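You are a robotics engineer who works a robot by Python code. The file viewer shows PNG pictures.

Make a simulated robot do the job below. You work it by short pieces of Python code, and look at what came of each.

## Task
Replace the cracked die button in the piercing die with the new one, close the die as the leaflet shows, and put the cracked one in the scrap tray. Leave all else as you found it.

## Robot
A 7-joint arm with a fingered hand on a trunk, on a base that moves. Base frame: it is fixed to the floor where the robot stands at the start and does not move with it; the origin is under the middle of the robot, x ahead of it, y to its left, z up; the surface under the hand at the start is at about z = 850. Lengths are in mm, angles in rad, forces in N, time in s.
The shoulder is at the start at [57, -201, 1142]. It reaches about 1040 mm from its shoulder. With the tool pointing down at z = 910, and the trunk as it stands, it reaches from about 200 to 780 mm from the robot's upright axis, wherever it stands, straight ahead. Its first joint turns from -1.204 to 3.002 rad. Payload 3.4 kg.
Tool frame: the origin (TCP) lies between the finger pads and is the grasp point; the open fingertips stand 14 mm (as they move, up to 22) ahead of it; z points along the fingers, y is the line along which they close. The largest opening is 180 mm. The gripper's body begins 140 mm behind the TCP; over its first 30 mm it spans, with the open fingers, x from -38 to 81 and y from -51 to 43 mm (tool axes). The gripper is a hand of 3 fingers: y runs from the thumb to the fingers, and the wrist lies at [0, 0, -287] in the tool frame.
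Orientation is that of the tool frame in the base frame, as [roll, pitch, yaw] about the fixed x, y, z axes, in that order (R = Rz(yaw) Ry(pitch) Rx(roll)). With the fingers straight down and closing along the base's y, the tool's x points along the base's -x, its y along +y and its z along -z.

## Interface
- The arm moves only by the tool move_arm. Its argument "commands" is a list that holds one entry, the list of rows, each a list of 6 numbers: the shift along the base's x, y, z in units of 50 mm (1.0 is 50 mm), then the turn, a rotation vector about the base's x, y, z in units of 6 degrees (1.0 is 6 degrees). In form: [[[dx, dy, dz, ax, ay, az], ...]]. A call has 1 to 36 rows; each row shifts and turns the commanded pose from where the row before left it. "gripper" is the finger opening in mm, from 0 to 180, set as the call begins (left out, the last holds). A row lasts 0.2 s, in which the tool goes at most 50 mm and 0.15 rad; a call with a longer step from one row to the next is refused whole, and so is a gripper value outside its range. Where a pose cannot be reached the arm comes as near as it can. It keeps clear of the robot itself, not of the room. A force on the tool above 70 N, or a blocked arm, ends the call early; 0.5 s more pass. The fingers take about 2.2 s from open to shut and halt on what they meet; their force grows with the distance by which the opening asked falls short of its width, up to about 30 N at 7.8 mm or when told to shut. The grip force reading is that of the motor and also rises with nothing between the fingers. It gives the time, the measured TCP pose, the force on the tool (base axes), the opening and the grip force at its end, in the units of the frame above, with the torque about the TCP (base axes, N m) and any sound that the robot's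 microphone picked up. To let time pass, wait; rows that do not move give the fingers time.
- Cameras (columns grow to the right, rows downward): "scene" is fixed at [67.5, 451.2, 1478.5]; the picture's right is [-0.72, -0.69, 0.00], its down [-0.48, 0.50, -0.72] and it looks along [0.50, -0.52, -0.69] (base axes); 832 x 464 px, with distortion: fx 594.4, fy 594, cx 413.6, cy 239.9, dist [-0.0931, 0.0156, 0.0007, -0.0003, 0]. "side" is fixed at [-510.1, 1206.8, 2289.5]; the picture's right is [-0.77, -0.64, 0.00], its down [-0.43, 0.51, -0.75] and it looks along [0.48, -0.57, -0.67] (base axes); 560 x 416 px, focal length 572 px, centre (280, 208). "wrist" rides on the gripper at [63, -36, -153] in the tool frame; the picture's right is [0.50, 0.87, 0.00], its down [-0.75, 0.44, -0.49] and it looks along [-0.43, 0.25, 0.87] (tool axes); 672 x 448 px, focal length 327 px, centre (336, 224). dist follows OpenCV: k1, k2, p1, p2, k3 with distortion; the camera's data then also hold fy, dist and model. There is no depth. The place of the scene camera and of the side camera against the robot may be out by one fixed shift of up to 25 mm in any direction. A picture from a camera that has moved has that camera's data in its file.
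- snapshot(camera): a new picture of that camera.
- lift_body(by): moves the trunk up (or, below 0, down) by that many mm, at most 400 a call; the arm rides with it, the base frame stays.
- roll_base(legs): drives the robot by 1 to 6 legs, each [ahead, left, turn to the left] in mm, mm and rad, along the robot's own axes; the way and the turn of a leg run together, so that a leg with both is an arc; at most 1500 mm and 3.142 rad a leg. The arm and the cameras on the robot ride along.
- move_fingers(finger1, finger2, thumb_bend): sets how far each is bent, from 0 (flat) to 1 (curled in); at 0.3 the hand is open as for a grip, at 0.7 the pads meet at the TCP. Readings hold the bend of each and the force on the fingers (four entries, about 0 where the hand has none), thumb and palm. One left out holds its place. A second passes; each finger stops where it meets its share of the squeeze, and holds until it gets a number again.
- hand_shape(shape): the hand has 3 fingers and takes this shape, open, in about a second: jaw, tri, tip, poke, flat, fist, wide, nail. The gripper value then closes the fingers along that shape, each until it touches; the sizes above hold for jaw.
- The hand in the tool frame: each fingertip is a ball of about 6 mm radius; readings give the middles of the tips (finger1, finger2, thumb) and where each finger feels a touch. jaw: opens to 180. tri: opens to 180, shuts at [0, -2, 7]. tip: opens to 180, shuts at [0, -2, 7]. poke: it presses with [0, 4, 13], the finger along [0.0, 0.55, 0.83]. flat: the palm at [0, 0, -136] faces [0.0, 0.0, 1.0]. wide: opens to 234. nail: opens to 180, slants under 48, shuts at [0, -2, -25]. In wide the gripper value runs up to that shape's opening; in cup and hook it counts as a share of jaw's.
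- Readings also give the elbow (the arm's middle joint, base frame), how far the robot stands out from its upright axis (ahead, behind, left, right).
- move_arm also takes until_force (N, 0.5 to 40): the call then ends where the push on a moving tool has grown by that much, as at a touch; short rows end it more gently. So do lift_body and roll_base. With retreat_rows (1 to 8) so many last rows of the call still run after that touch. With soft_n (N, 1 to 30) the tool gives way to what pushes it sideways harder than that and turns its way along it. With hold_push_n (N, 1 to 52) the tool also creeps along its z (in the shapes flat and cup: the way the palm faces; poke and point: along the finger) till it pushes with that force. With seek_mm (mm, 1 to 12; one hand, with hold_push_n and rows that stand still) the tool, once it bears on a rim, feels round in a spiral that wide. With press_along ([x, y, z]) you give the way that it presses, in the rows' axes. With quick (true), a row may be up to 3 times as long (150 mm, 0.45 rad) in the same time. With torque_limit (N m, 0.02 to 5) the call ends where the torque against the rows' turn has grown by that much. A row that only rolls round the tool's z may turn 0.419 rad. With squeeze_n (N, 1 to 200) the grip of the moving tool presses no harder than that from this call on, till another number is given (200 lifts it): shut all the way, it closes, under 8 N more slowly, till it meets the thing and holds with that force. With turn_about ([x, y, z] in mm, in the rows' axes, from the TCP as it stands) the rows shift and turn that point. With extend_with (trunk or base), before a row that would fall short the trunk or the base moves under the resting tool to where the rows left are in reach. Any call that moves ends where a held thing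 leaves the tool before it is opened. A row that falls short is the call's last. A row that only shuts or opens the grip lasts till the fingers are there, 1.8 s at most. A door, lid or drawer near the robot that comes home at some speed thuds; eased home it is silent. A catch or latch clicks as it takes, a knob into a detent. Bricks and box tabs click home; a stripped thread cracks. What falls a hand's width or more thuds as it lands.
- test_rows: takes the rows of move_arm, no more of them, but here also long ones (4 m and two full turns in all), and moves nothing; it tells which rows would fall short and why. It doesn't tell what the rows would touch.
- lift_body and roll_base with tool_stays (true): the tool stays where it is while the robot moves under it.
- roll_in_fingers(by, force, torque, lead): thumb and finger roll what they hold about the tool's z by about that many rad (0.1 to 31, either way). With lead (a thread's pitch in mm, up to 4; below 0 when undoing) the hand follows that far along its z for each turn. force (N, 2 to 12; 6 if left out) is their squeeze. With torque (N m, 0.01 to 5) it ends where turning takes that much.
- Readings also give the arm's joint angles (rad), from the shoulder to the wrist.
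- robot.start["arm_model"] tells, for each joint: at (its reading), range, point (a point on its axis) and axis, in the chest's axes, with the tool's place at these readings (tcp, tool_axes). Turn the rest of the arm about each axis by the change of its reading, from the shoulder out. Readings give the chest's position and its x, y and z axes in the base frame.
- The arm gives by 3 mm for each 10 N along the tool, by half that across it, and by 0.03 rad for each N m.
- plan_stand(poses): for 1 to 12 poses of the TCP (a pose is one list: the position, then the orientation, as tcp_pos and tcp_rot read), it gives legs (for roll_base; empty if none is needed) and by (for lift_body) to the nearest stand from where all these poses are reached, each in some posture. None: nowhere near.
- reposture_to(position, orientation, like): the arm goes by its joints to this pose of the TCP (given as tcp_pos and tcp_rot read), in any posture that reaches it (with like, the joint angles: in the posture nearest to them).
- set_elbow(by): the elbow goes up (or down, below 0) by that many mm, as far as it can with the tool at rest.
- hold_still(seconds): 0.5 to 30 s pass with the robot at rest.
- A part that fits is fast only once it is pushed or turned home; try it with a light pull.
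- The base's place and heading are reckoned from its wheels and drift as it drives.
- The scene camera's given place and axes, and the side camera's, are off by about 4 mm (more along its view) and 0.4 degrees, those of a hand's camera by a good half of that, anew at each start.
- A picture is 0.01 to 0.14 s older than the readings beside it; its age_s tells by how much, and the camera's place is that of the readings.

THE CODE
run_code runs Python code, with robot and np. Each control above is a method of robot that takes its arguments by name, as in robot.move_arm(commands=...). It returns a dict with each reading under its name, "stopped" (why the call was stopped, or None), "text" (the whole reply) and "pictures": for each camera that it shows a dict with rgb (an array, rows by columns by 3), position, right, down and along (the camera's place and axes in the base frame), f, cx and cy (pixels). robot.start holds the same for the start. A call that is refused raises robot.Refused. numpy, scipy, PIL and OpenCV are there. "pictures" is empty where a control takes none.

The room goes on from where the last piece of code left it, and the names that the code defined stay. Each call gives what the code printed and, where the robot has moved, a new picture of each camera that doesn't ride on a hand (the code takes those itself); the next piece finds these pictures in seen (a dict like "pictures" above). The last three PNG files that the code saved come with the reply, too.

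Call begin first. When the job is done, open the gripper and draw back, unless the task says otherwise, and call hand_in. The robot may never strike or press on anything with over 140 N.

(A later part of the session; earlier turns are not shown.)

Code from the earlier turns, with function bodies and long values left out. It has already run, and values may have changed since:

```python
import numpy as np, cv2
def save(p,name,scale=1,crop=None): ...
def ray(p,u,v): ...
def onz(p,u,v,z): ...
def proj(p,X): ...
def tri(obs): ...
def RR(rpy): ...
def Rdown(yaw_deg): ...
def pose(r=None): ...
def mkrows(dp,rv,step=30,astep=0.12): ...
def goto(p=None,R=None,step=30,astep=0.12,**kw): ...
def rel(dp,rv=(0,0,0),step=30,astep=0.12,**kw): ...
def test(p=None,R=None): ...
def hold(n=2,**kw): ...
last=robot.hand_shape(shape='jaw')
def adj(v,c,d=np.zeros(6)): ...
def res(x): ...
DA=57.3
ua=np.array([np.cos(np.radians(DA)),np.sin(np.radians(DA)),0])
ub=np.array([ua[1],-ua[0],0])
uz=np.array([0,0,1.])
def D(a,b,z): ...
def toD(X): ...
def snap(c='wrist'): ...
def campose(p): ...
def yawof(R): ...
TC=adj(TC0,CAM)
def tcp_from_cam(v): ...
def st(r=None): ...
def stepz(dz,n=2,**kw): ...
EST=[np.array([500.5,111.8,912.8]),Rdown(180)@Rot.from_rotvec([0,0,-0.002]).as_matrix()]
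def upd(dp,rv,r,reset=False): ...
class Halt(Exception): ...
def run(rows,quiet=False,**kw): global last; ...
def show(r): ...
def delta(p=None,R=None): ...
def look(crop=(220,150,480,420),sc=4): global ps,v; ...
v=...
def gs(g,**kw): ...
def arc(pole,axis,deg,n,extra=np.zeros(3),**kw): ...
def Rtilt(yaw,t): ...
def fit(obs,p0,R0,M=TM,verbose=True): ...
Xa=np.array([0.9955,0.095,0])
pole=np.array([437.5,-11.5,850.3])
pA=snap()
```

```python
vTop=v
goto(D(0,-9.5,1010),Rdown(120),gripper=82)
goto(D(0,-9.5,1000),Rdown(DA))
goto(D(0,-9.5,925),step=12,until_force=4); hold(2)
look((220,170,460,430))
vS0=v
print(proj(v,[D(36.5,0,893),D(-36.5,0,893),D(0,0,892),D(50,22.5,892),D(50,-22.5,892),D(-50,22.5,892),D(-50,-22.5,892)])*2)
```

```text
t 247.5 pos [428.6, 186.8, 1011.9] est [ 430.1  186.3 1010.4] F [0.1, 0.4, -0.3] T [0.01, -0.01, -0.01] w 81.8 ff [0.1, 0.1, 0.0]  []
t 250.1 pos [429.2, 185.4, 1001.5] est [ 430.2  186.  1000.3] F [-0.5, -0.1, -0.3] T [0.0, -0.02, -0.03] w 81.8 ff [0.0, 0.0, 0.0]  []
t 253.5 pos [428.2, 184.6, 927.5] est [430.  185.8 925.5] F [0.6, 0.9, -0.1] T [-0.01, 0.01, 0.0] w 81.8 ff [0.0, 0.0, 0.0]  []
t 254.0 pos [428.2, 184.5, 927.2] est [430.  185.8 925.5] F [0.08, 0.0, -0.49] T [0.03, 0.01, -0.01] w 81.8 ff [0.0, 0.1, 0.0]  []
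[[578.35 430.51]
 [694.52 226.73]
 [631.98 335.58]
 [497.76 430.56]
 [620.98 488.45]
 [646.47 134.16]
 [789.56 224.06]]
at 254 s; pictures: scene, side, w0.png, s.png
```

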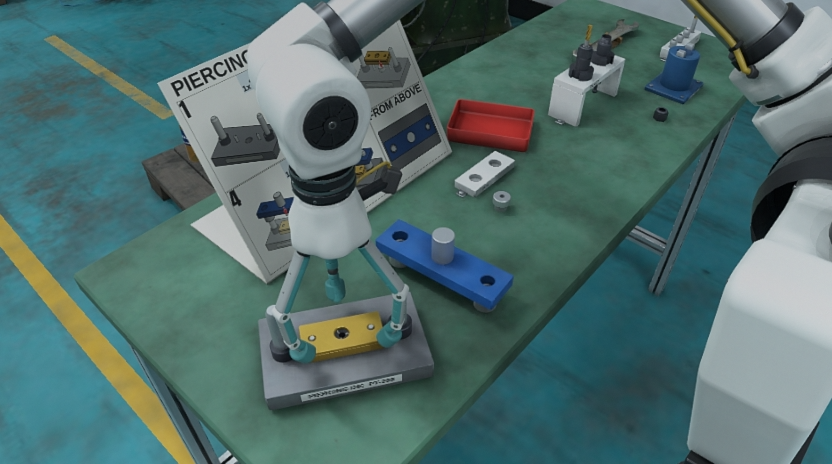

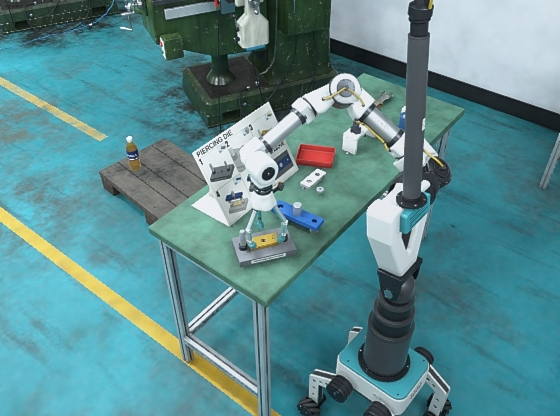

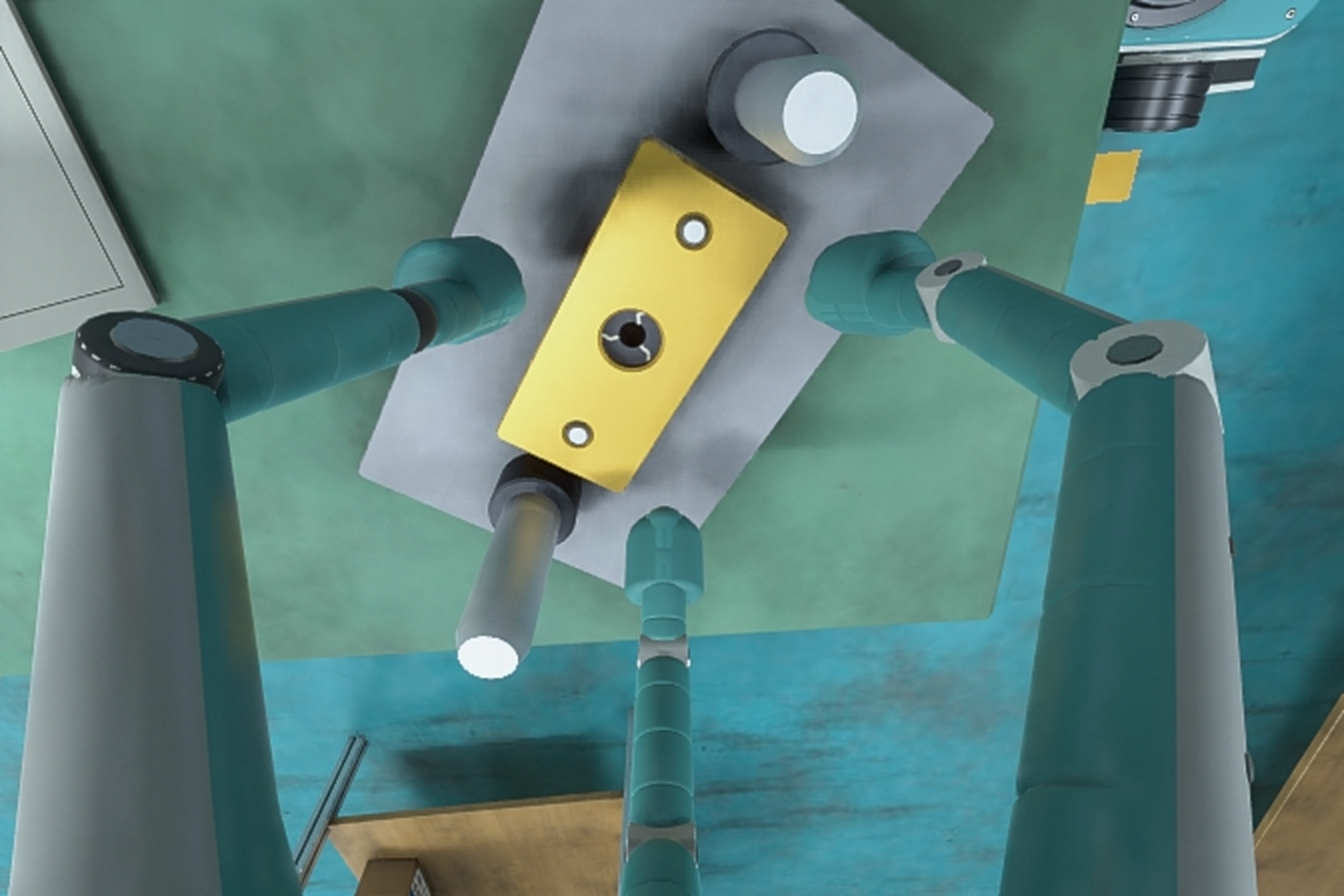

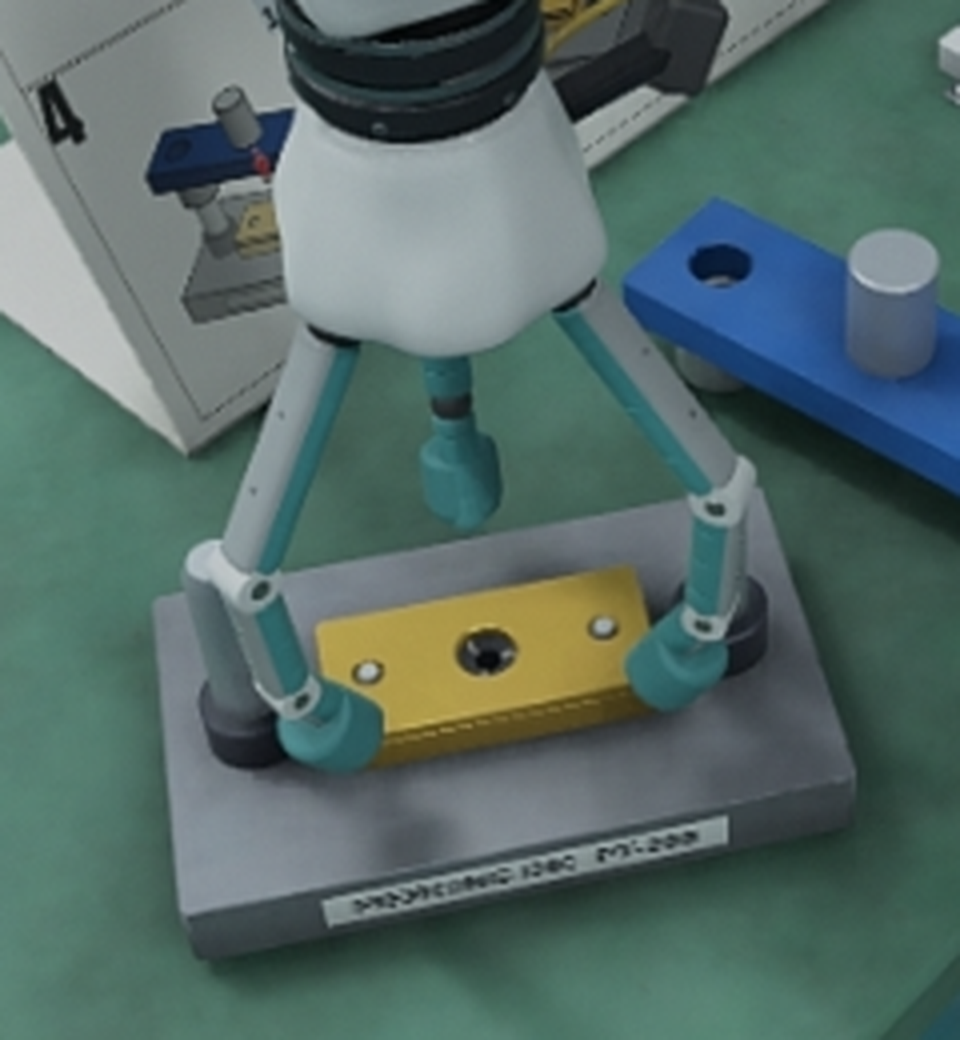

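```python
SM=dict(LB=(50,22.5,0),LF=(50,-22.5,0),RB=(-50,22.5,0),RF=(-50,-22.5,0),dL=(36.5,0,0),dR=(-36.5,0,0),c=(0,0,0))
for n,uv in dict(LB=(497,435),LF=(623,493),RB=(644,139),RF=(788,230),dL=(578,434),dR=(694,231),c=(631,340)).items(): print(n,onz(TC,uv[0]/2,uv[1]/2,34),toD(onz(v,uv[0]/2,uv[1]/2,892)))
r=goto(D(0,-9.5,892),step=4,until_force=3)
hold(2)
if not r['stopped']:
    for g in [70,66,62.5,59]:
        gs(g)
look((220,170,460,430))
```

```text
LB [-52.82 -32.67  34.  ] [ 51.61  22.09 892.  ]
LF [-52.28  13.22  34.  ] [ 51.27 -23.95 892.  ]
RB [ 47.31 -33.17  34.  ] [-48.71  22.52 892.  ]
RF [47.16 12.22 34.  ] [-48.5  -23.01 892.  ]
dL [-39.37 -10.07  34.  ] [ 38.22  -0.58 892.  ]
dR [ 33.99 -10.12  34.  ] [-35.32  -0.57 892.  ]
c [ -2.59 -10.28  34.  ] [  1.35  -0.39 892.  ]
t 256.7 pos [431.3, 186.8, 894.7] est [430.7 186.3 894.7] F [0.1, -0.4, -1.1] T [0.01, 0.02, 0.01] w 81.8 ff [0.0, 0.1, 0.1] STOP stopped in row 9: the force on the tool changed by as much a []
t 257.5 pos [431.0, 186.3, 894.6] est [430.7 186.3 894.7] F [0.32, 0.09, -0.06] T [0.0, -0.07, -0.01] w 82.3 ff [0.0, 0.5, 0.6]  []
at 258 s; pictures: scene, side, w0.png, s.png
```

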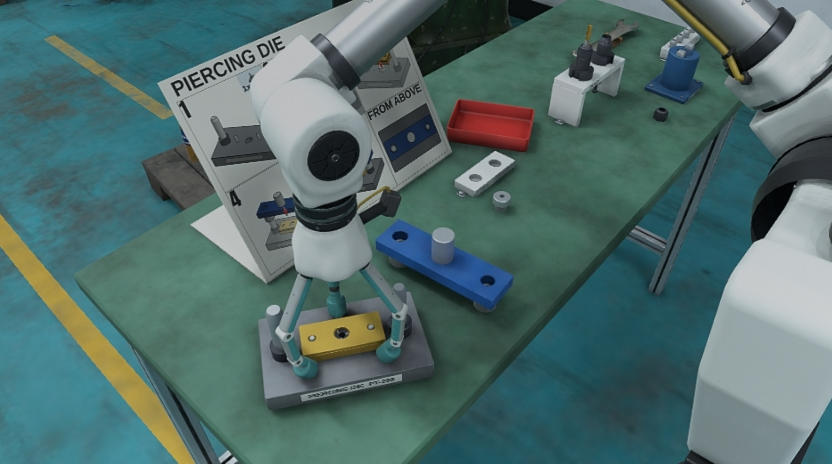

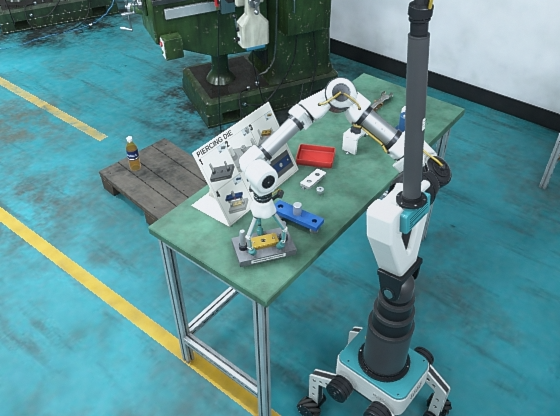

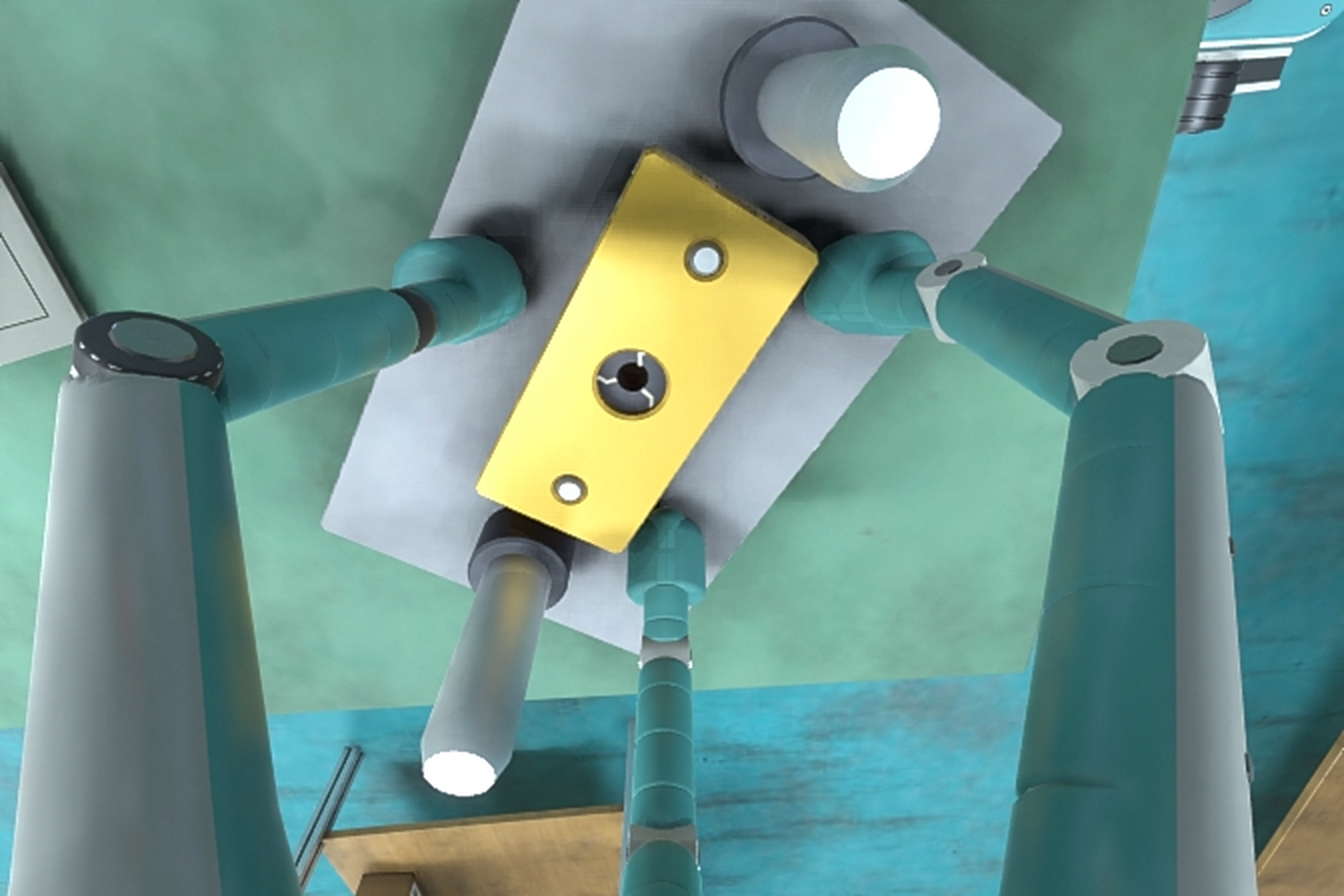

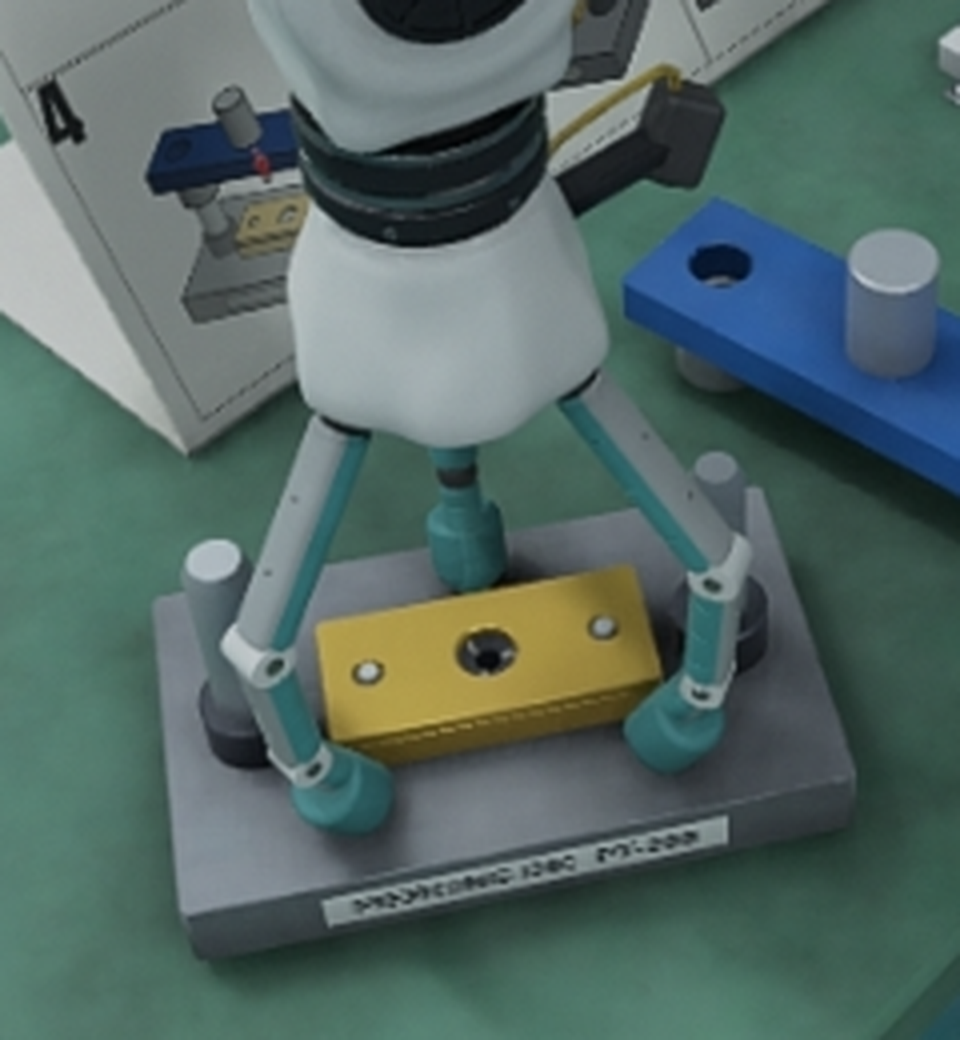

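```python
print(last['fingertips'],last.get('touch'))
rel(ua*1.2+uz*1.2)
for g in [70,66,62.5,59]:
    gs(g)
look((220,170,460,430))
```

```text
[[41.1, 24.2, 6.4], [-40.6, 23.6, 7.7], [-0.3, -47.3, 6.8]] [None, [-42.1, 22.4, 15.2], [-0.5, -50.6, 13.7]]
t 258.1 pos [431.7, 186.8, 895.9] est [431.5 187.2 895.9] F [0.3, -0.8, 0.3] T [0.02, -0.04, -0.01] w 82.3 ff [0.0, 0.1, 0.0]  []
70 w 69.4 gf 0.1 ff [0.0, 0.0, 0.0] F [0.03, -0.05, 0.25] [[35.7, 21.5, 8.7], [-36.4, 20.8, 7.6], [0.0, -41.7, 7.7]] None
66 w 64.7 gf 0.0 ff [0.0, 0.0, 0.0] F [-0.06, 0.11, -0.25] [[34.9, 20.2, 6.6], [-34.4, 19.9, 8.0], [0.2, -39.2, 7.8]] None
62.5 w 61.3 gf 1.5 ff [1.0, 1.0, 2.6] F [0.27, -0.59, 0.18] [[31.1, 17.9, 7.7], [-30.8, 18.3, 6.4], [0.1, -37.9, 7.3]] [[30.7, 12.8, 6.7], [-31.7, 13.1, 7.2], [-0.6, -33.5, 6.7]]
59 w 60.5 gf 6.2 ff [1.9, 2.1, 4.0] F [0.17, -0.14, 0.02] [[29.5, 16.7, 7.2], [-29.8, 17.9, 7.1], [0.1, -37.9, 7.3]] [[30.7, 12.8, 6.8], [-29.5, 12.5, 6.3], [0.0, -33.3, 7.0]]
at 266 s; pictures: scene, side, w0.png, s.png
```

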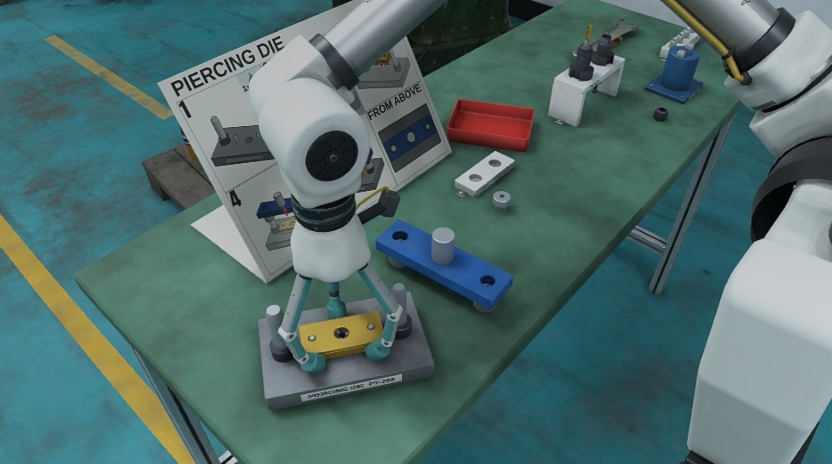

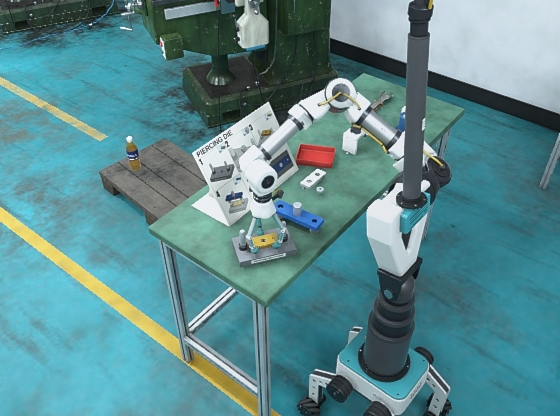

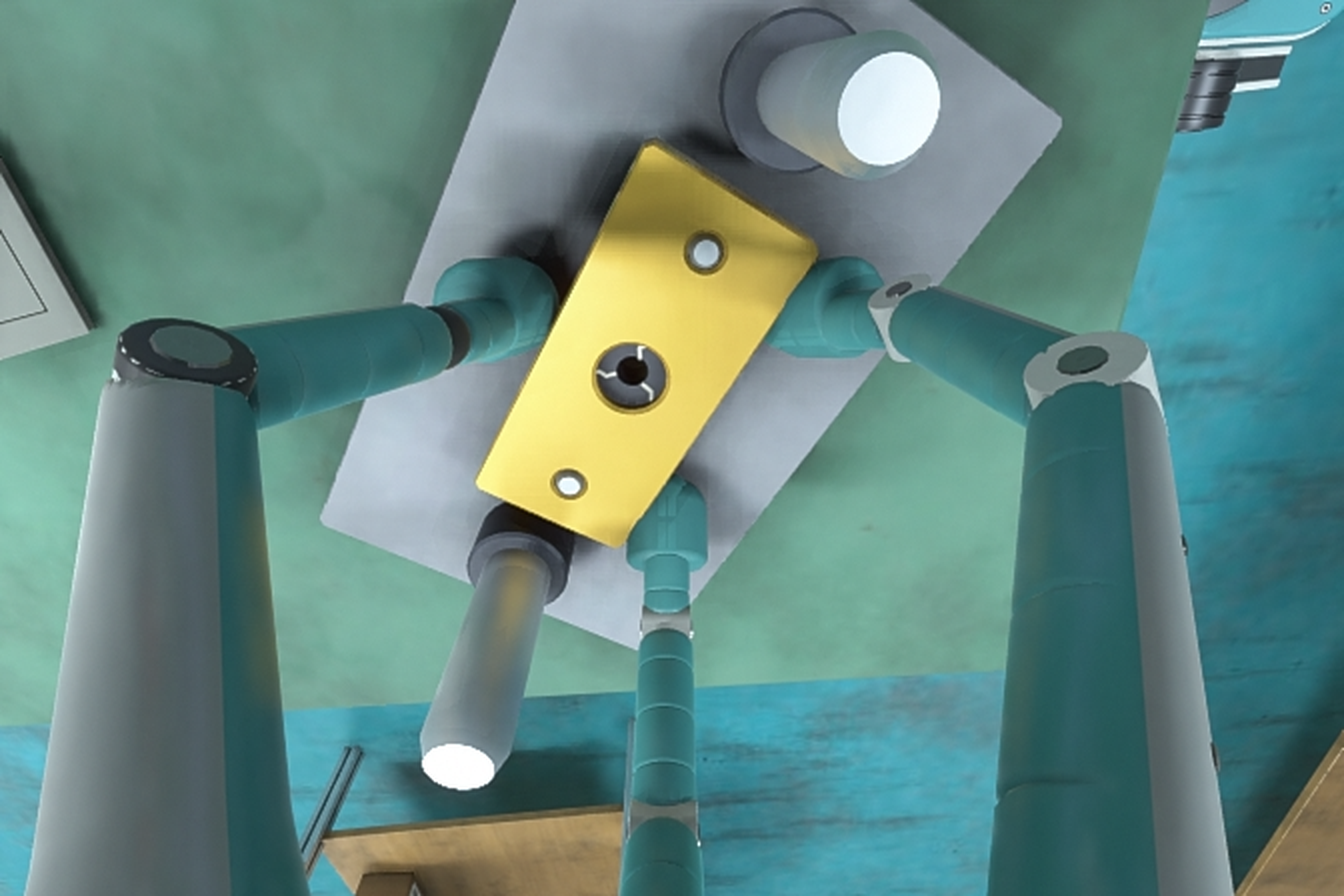

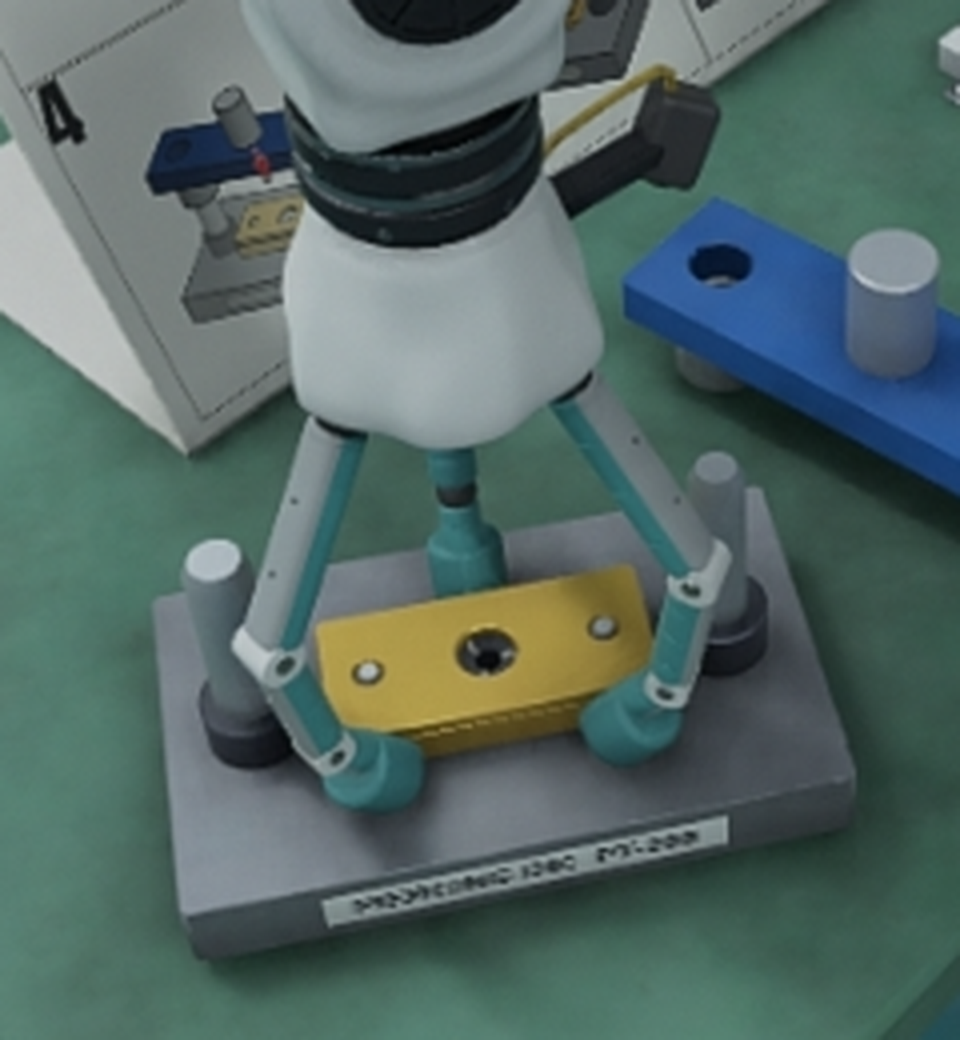

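```python
gs(55.5)
def up(dz,n=2,**kw):
    run([[0,0,dz/n/50,0,0,0]]*n+[[0]*6]*3,quiet=True,**kw); show(last); print('   ',last['fingertips'])
up(2); up(2); up(2)
look((220,170,460,430))
```

```text
55.5 w 58.1 gf 10.0 ff [7.0, 6.7, 11.6] F [-1.33, 0.34, -0.19] [[26.1, 15.9, 5.7], [-26.4, 16.4, 5.6], [0.3, -37.2, 7.0]] [[25.2, 12.5, 5.6], [-25.6, 11.3, 6.5], [0.8, -34.3, 7.3]]
t 269.9 pos [429.2, 187.3, 895.3] est [430.9 187.2 897.2] F [-0.21, 0.8, -3.12] T [0.03, 0.02, -0.01] w 58.1 ff [6.7, 6.6, 13.1]  []
    [[26.2, 14.8, 5.4], [-26.4, 16.4, 5.6], [-0.4, -38.6, 7.3]]
t 271.2 pos [430.3, 188.1, 897.3] est [430.8 187.4 898.9] F [-0.9, 0.25, -4.91] T [0.04, 0.07, 0.0] w 58.1 ff [6.1, 6.6, 11.9]  []
    [[26.2, 14.8, 5.4], [-26.3, 15.8, 5.8], [-0.4, -38.6, 7.3]]
t 272.3 pos [429.8, 187.6, 899.9] est [430.6 187.4 900.7] F [-2.79, 1.26, -6.74] T [0.07, 0.06, -0.01] w 58.2 ff [6.3, 6.8, 10.3]  []
    [[26.2, 14.8, 5.4], [-25.9, 15.8, 6.0], [-0.4, -38.6, 7.3]]
at 272 s; pictures: scene, side, w0.png, s.png
```

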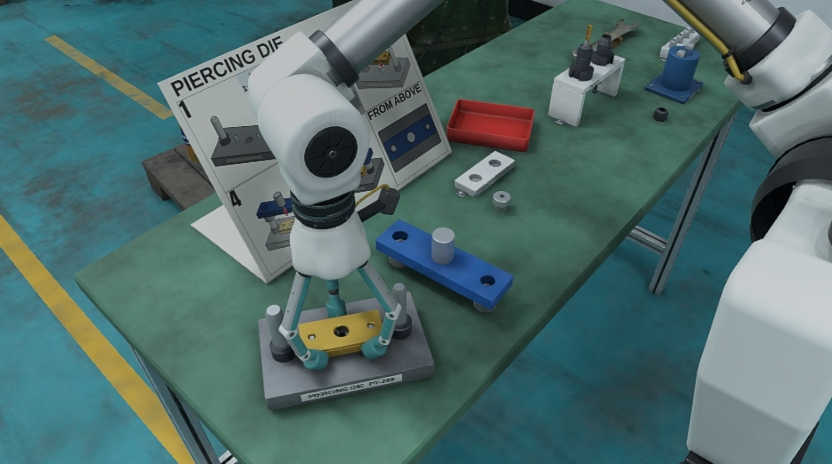

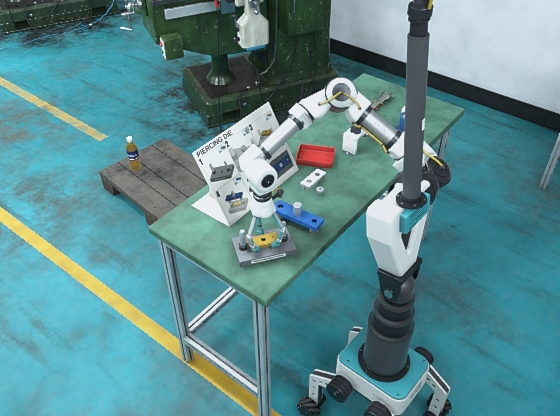

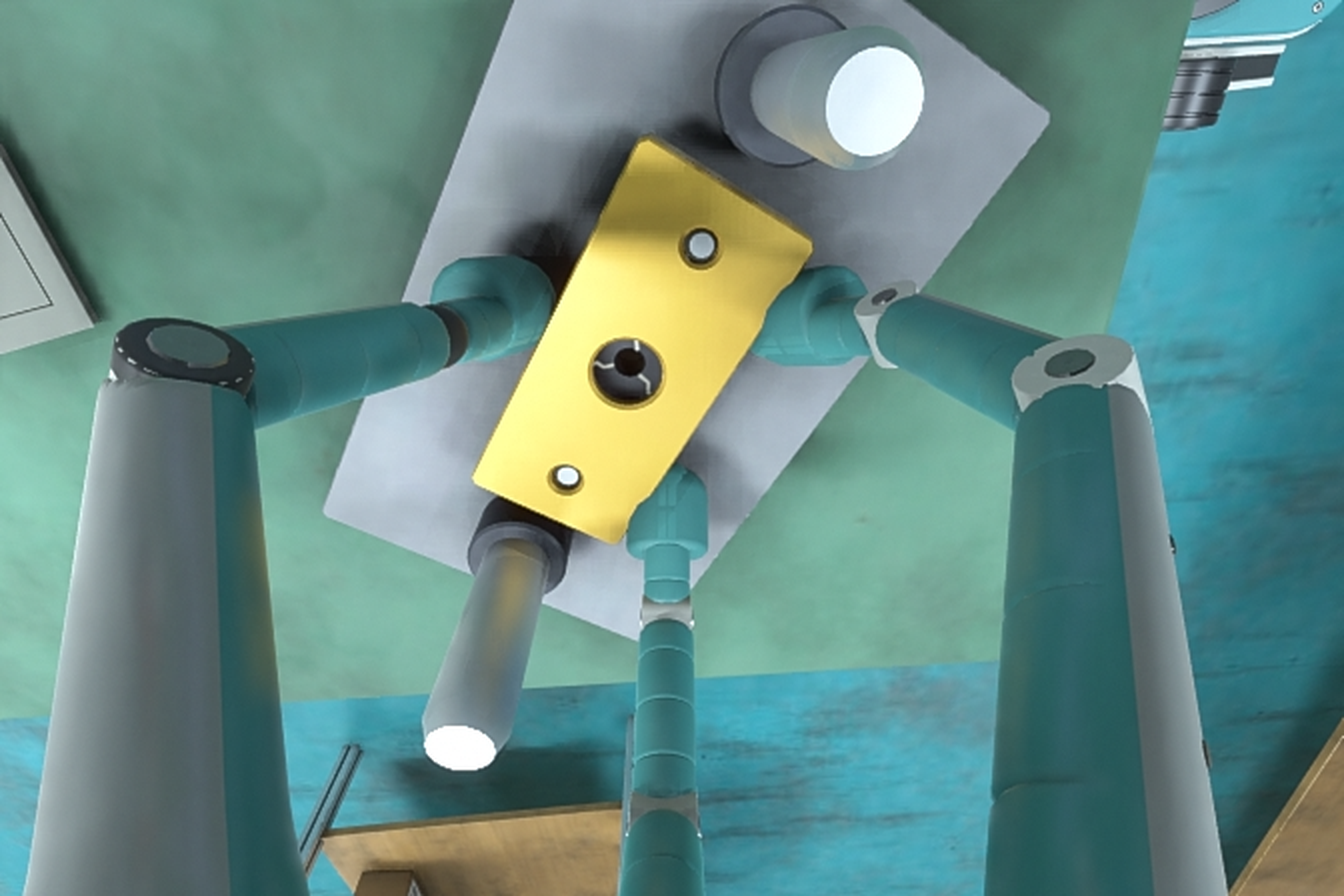

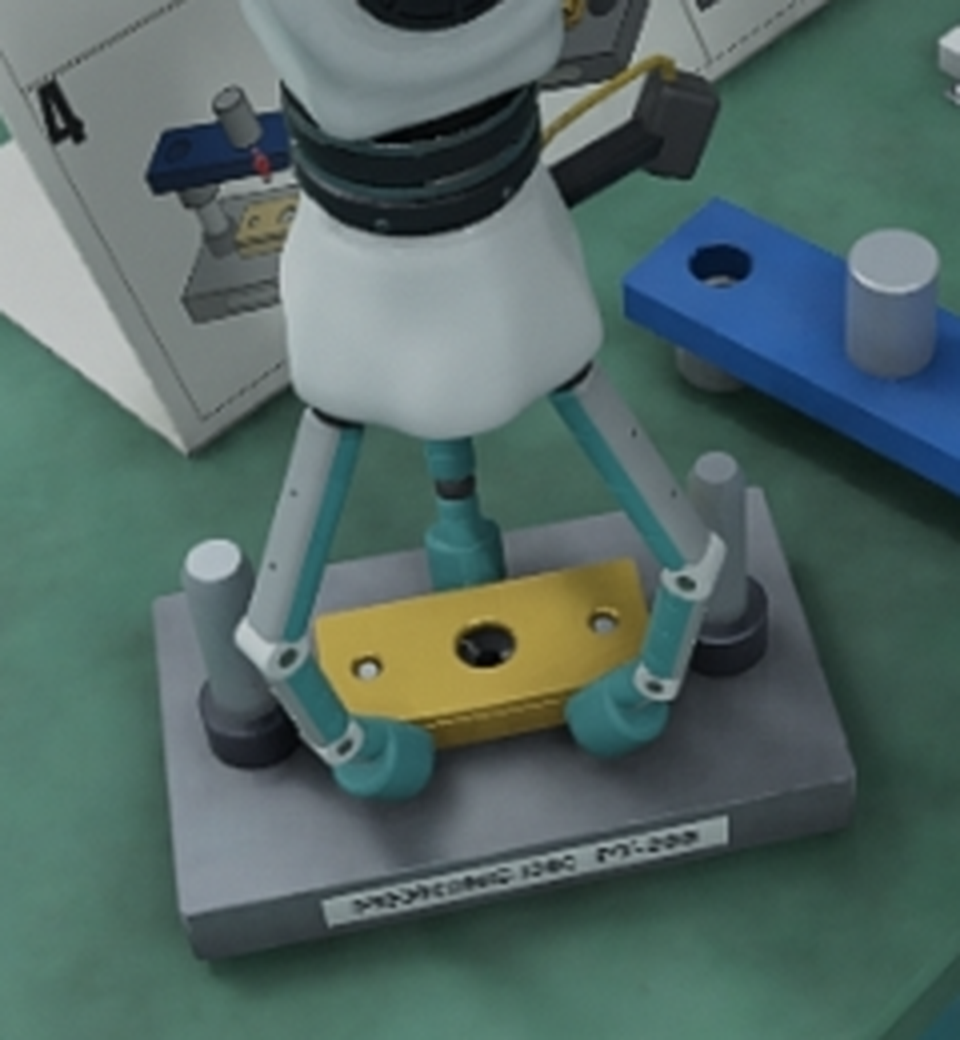

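```python
def relieve(k=0.3,mx=1.0):
    F=np.array(last.get('mean force',last['force']),float); d=np.r_[F[:2]*k,0]
    n=np.linalg.norm(d)
    return d if n<mx else d*mx/n
def up2(dz,n=2,k=0.3,**kw):
    d=relieve(k)+dz*uz
    run([np.r_[d/n/50,0,0,0]]*n+[[0]*6]*3,quiet=True,**kw); show(last); print('   ',last['fingertips'])
for i in range(4):
    up2(2)
    if last['mean force'][2]<-11: break
look((220,170,460,430))
```

```text
t 273.4 pos [430.5, 188.1, 901.1] est [429.9 187.9 902.4] F [-1.47, 0.4, -5.85] T [0.02, 0.06, -0.05] w 58.2 ff [5.9, 6.4, 10.9]  []
    [[26.2, 14.8, 5.4], [-25.9, 15.8, 6.0], [-0.4, -38.6, 7.3]]
t 274.5 pos [430.1, 188.9, 902.2] est [429.6 188.2 903.9] F [-1.12, 0.79, -6.3] T [0.02, 0.05, -0.02] w 58.2 ff [5.9, 6.2, 10.9]  []
    [[26.2, 14.8, 5.4], [-25.9, 15.8, 6.0], [-0.4, -38.6, 7.3]]
t 276.0 pos [430.5, 189.0, 904.0] est [429.5 188.5 905.5] F [-1.0, -0.1, -5.98] T [0.07, 0.02, 0.0] w 58.2 ff [5.7, 6.4, 12.1]  []
    [[26.2, 14.8, 5.4], [-26.2, 14.8, 5.4], [-0.4, -38.6, 7.3]]
t 277.1 pos [430.5, 188.0, 906.8] est [429.5 188.4 907.4] F [-0.39, -0.78, -6.1] T [0.04, 0.08, 0.03] w 58.2 ff [5.9, 6.2, 11.9]  []
    [[26.2, 14.8, 5.4], [-26.2, 14.8, 5.4], [-0.4, -38.6, 7.3]]
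at 277 s; pictures: scene, side, w0.png, s.png
```

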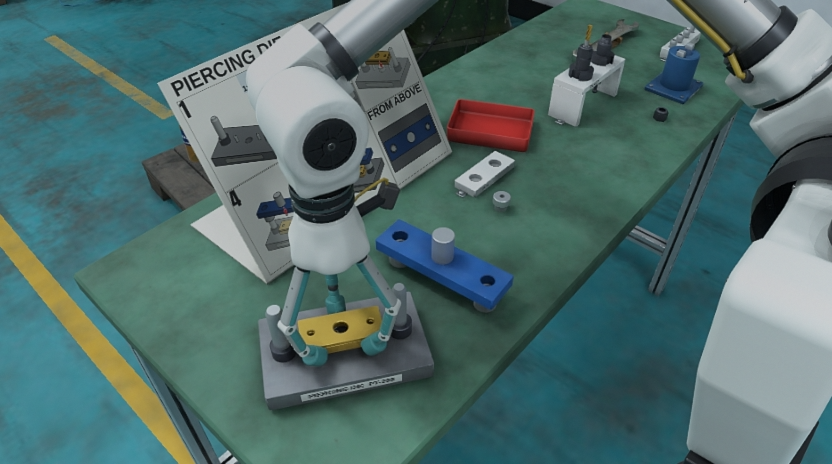

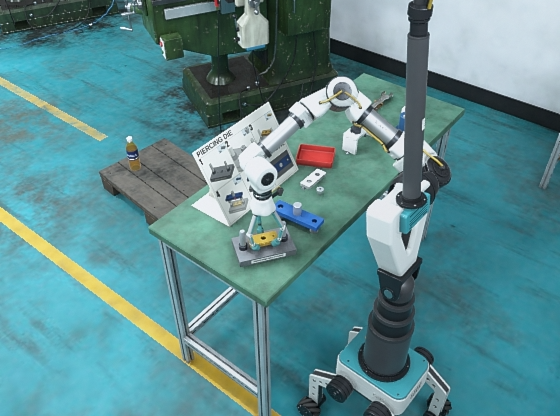

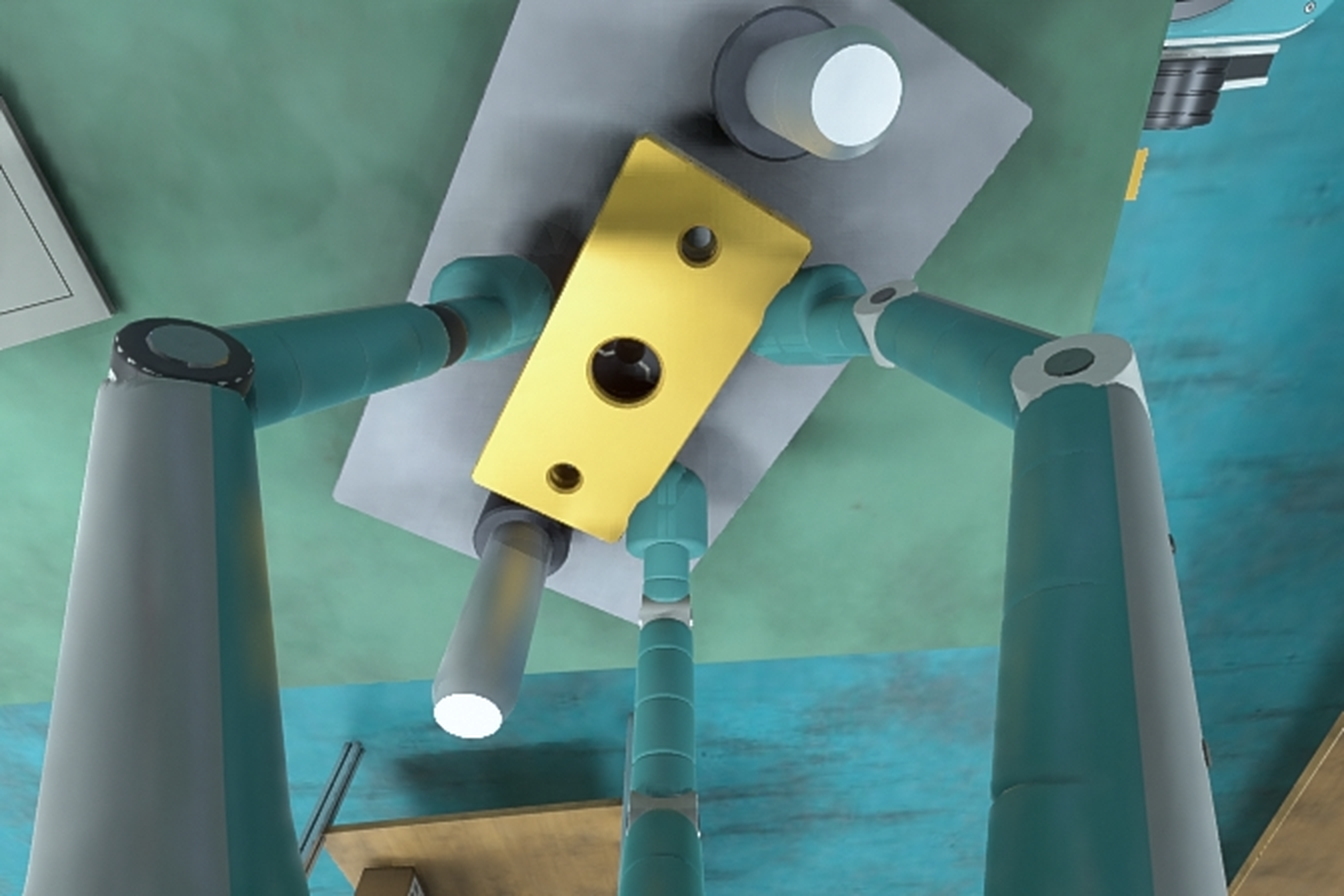

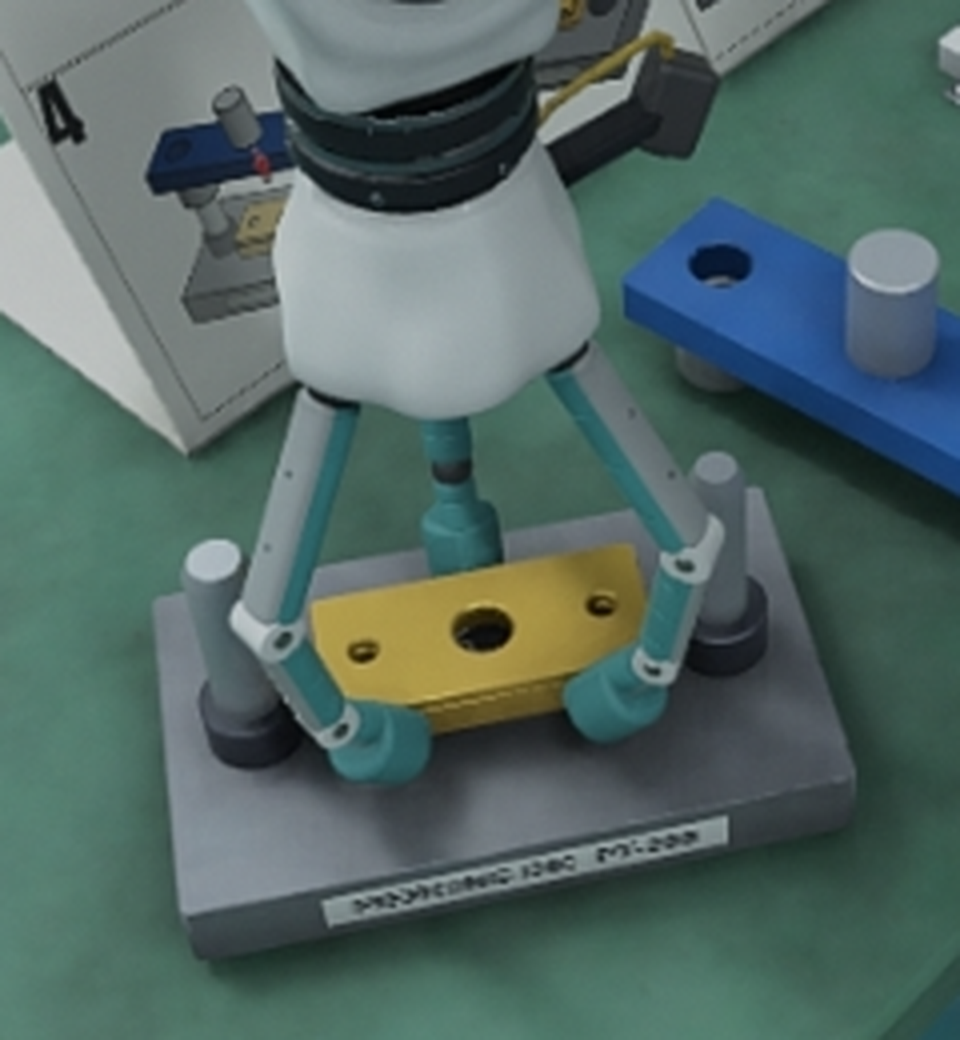

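```python
vA=snap()
last=robot.hold_still(seconds=10); show(last); print(last['fingertips'])
vA2=snap()
def blob_shift(a,b,box):
    x0,y0,x1,y1=box
    A=cv2.cvtColor(np.asarray(a['rgb'],np.uint8),cv2.COLOR_RGB2GRAY).astype(np.float32); B=cv2.cvtColor(np.asarray(b['rgb'],np.uint8),cv2.COLOR_RGB2GRAY).astype(np.float32)
    m=10; T=A[y0:y1,x0:x1]; S=B[max(0,y0-m):y1+m,x0-m:x1+m]
    c=cv2.matchTemplate(S,T,cv2.TM_CCOEFF_NORMED); j,i=np.unravel_index(c.argmax(),c.shape)
    def sub(l,c0,r): return 0.5*(l-r)/(l-2*c0+r)
    try: dx=i+sub(c[j,i-1],c[j,i],c[j,i+1]); dy=j+sub(c[j-1,i],c[j,i],c[j+1,i])
    except Exception: dx,dy=i,j
    return np.array([dx-m,dy-min(m,y0),c.max()])
for b in [(335,110,363,137),(270,227,296,251)]: print(blob_shift(vA,vA2,b))
```

```text
t 287.1 pos [430.6, 187.9, 906.8] est [429.5 188.4 907.4] F [-1.14, -0.44, -5.93] T [0.03, 0.05, -0.04] w 58.2 ff [6.7, 6.7, 13.0]  []
[[26.2, 14.8, 5.4], [-26.2, 14.8, 5.4], [-0.4, -38.6, 7.3]]
[0.21 0.12 0.99]
[0.16 0.16 0.99]
at 287 s; pictures: scene, side
```

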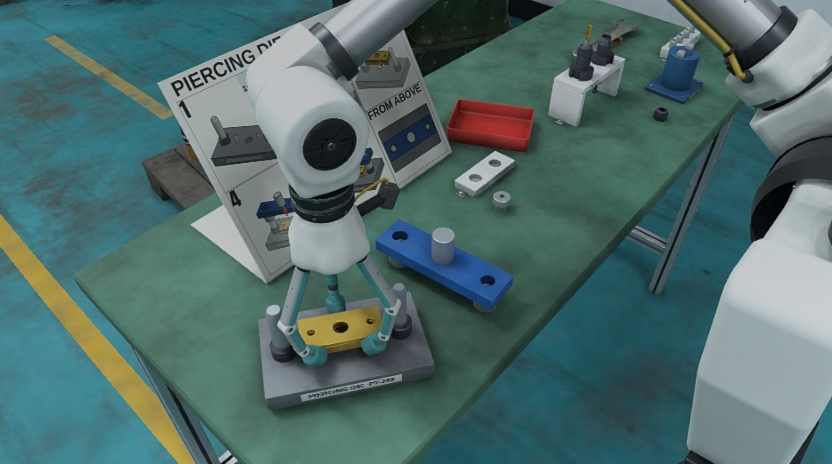

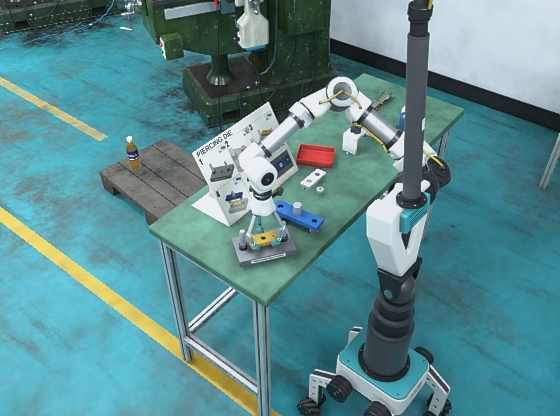

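```python
SREF=[(EST[0].copy(),vA2)]
for i in range(3):
    up2(3); SREF.append((EST[0].copy(),snap()))
up(8,3); SREF.append((EST[0].copy(),snap()))
print([blob_shift(vA2,s[1],(335,110,363,137)) for s in SREF])
save(SREF[-1][1],'a.png',2)
SPOS=EST[0].copy()
rel([0,0,948-EST[0][2]],step=5)
p=EST[0]+ub*117; goto(p,step=9)
p=EST[0]+ua*18; p[2]=885; goto(p,step=7)
hold(3)
r=rel([0,0,-22],step=1.5,until_force=3.5)
hold(3)
look((220,150,460,410))
```

```text
t 288.2 pos [429.9, 188.6, 909.2] est [429.3 188.3 910.2] F [-0.03, 0.19, -6.11] T [0.05, 0.06, -0.01] w 58.2 ff [6.6, 6.5, 12.9]  []
    [[26.2, 14.8, 5.4], [-26.2, 14.8, 5.4], [-0.4, -38.6, 7.3]]
t 289.3 pos [428.4, 187.6, 913.5] est [429.1 188.2 913.2] F [0.36, -0.4, -5.91] T [0.05, 0.06, -0.02] w 58.2 ff [6.4, 6.4, 12.7]  []
    [[26.2, 14.8, 5.4], [-26.2, 14.8, 5.4], [-0.4, -38.6, 7.3]]
t 290.4 pos [428.7, 188.7, 915.7] est [429.1 188.2 916.1] F [-0.11, -0.14, -5.92] T [0.07, 0.02, 0.0] w 58.2 ff [6.3, 6.4, 12.7]  []
    [[26.2, 14.8, 5.4], [-26.2, 14.8, 5.4], [-0.4, -38.6, 7.3]]
t 291.7 pos [429.2, 187.7, 925.1] est [429.1 188.1 924.3] F [0.27, -0.36, -5.42] T [0.06, 0.08, -0.02] w 58.2 ff [6.3, 6.5, 12.8]  []
    [[26.2, 14.8, 5.4], [-26.2, 14.8, 5.4], [-0.4, -38.6, 7.3]]
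[array([-0.01,  0.02,  1.  ]), array([-0.1 ,  0.3 ,  0.96]), array([-0.26,  0.14,  0.93]), array([-0.2 ,  0.15,  0.93]), array([-0.22,  0.22,  0.95])]
t 293.2 pos [428.7, 189.3, 948.4] est [429.  188.4 948.1] F [0.7, -0.4, -6.1] T [0.04, 0.09, 0.01] w 58.2 ff [6.3, 6.4, 12.8]  []
t 296.4 pos [525.5, 123.7, 947.7] est [527.1 124.9 948. ] F [-0.1, -0.3, -6.0] T [0.02, 0.06, 0.02] w 58.2 ff [6.4, 6.4, 12.8]  []
t 299.0 pos [536.8, 140.0, 885.4] est [536.8 140.  885.1] F [0.1, 1.6, -6.4] T [0.02, 0.04, 0.01] w 58.2 ff [6.3, 6.4, 12.8]  []
t 299.6 pos [536.9, 140.1, 885.2] est [536.8 140.  885.1] F [-0.09, -0.19, -5.55] T [0.02, 0.05, 0.02] w 58.2 ff [6.3, 6.4, 12.8]  []
t 303.4 pos [537.9, 139.6, 866.0] est [537.1 139.9 866. ] F [0.0, -0.6, -5.0] T [0.02, 0.05, 0.0] w 58.4 ff [6.6, 6.4, 12.8] STOP stopped in row 15: the force on the tool changed by as much  []
t 304.1 pos [535.7, 139.6, 865.4] est [537.1 139.9 866. ] F [0.26, 0.19, -4.27] T [-0.01, -0.02, 0.0] w 58.3 ff [6.8, 6.6, 13.8]  []
at 304 s; pictures: scene, side, a.png, w0.png, s.png
```

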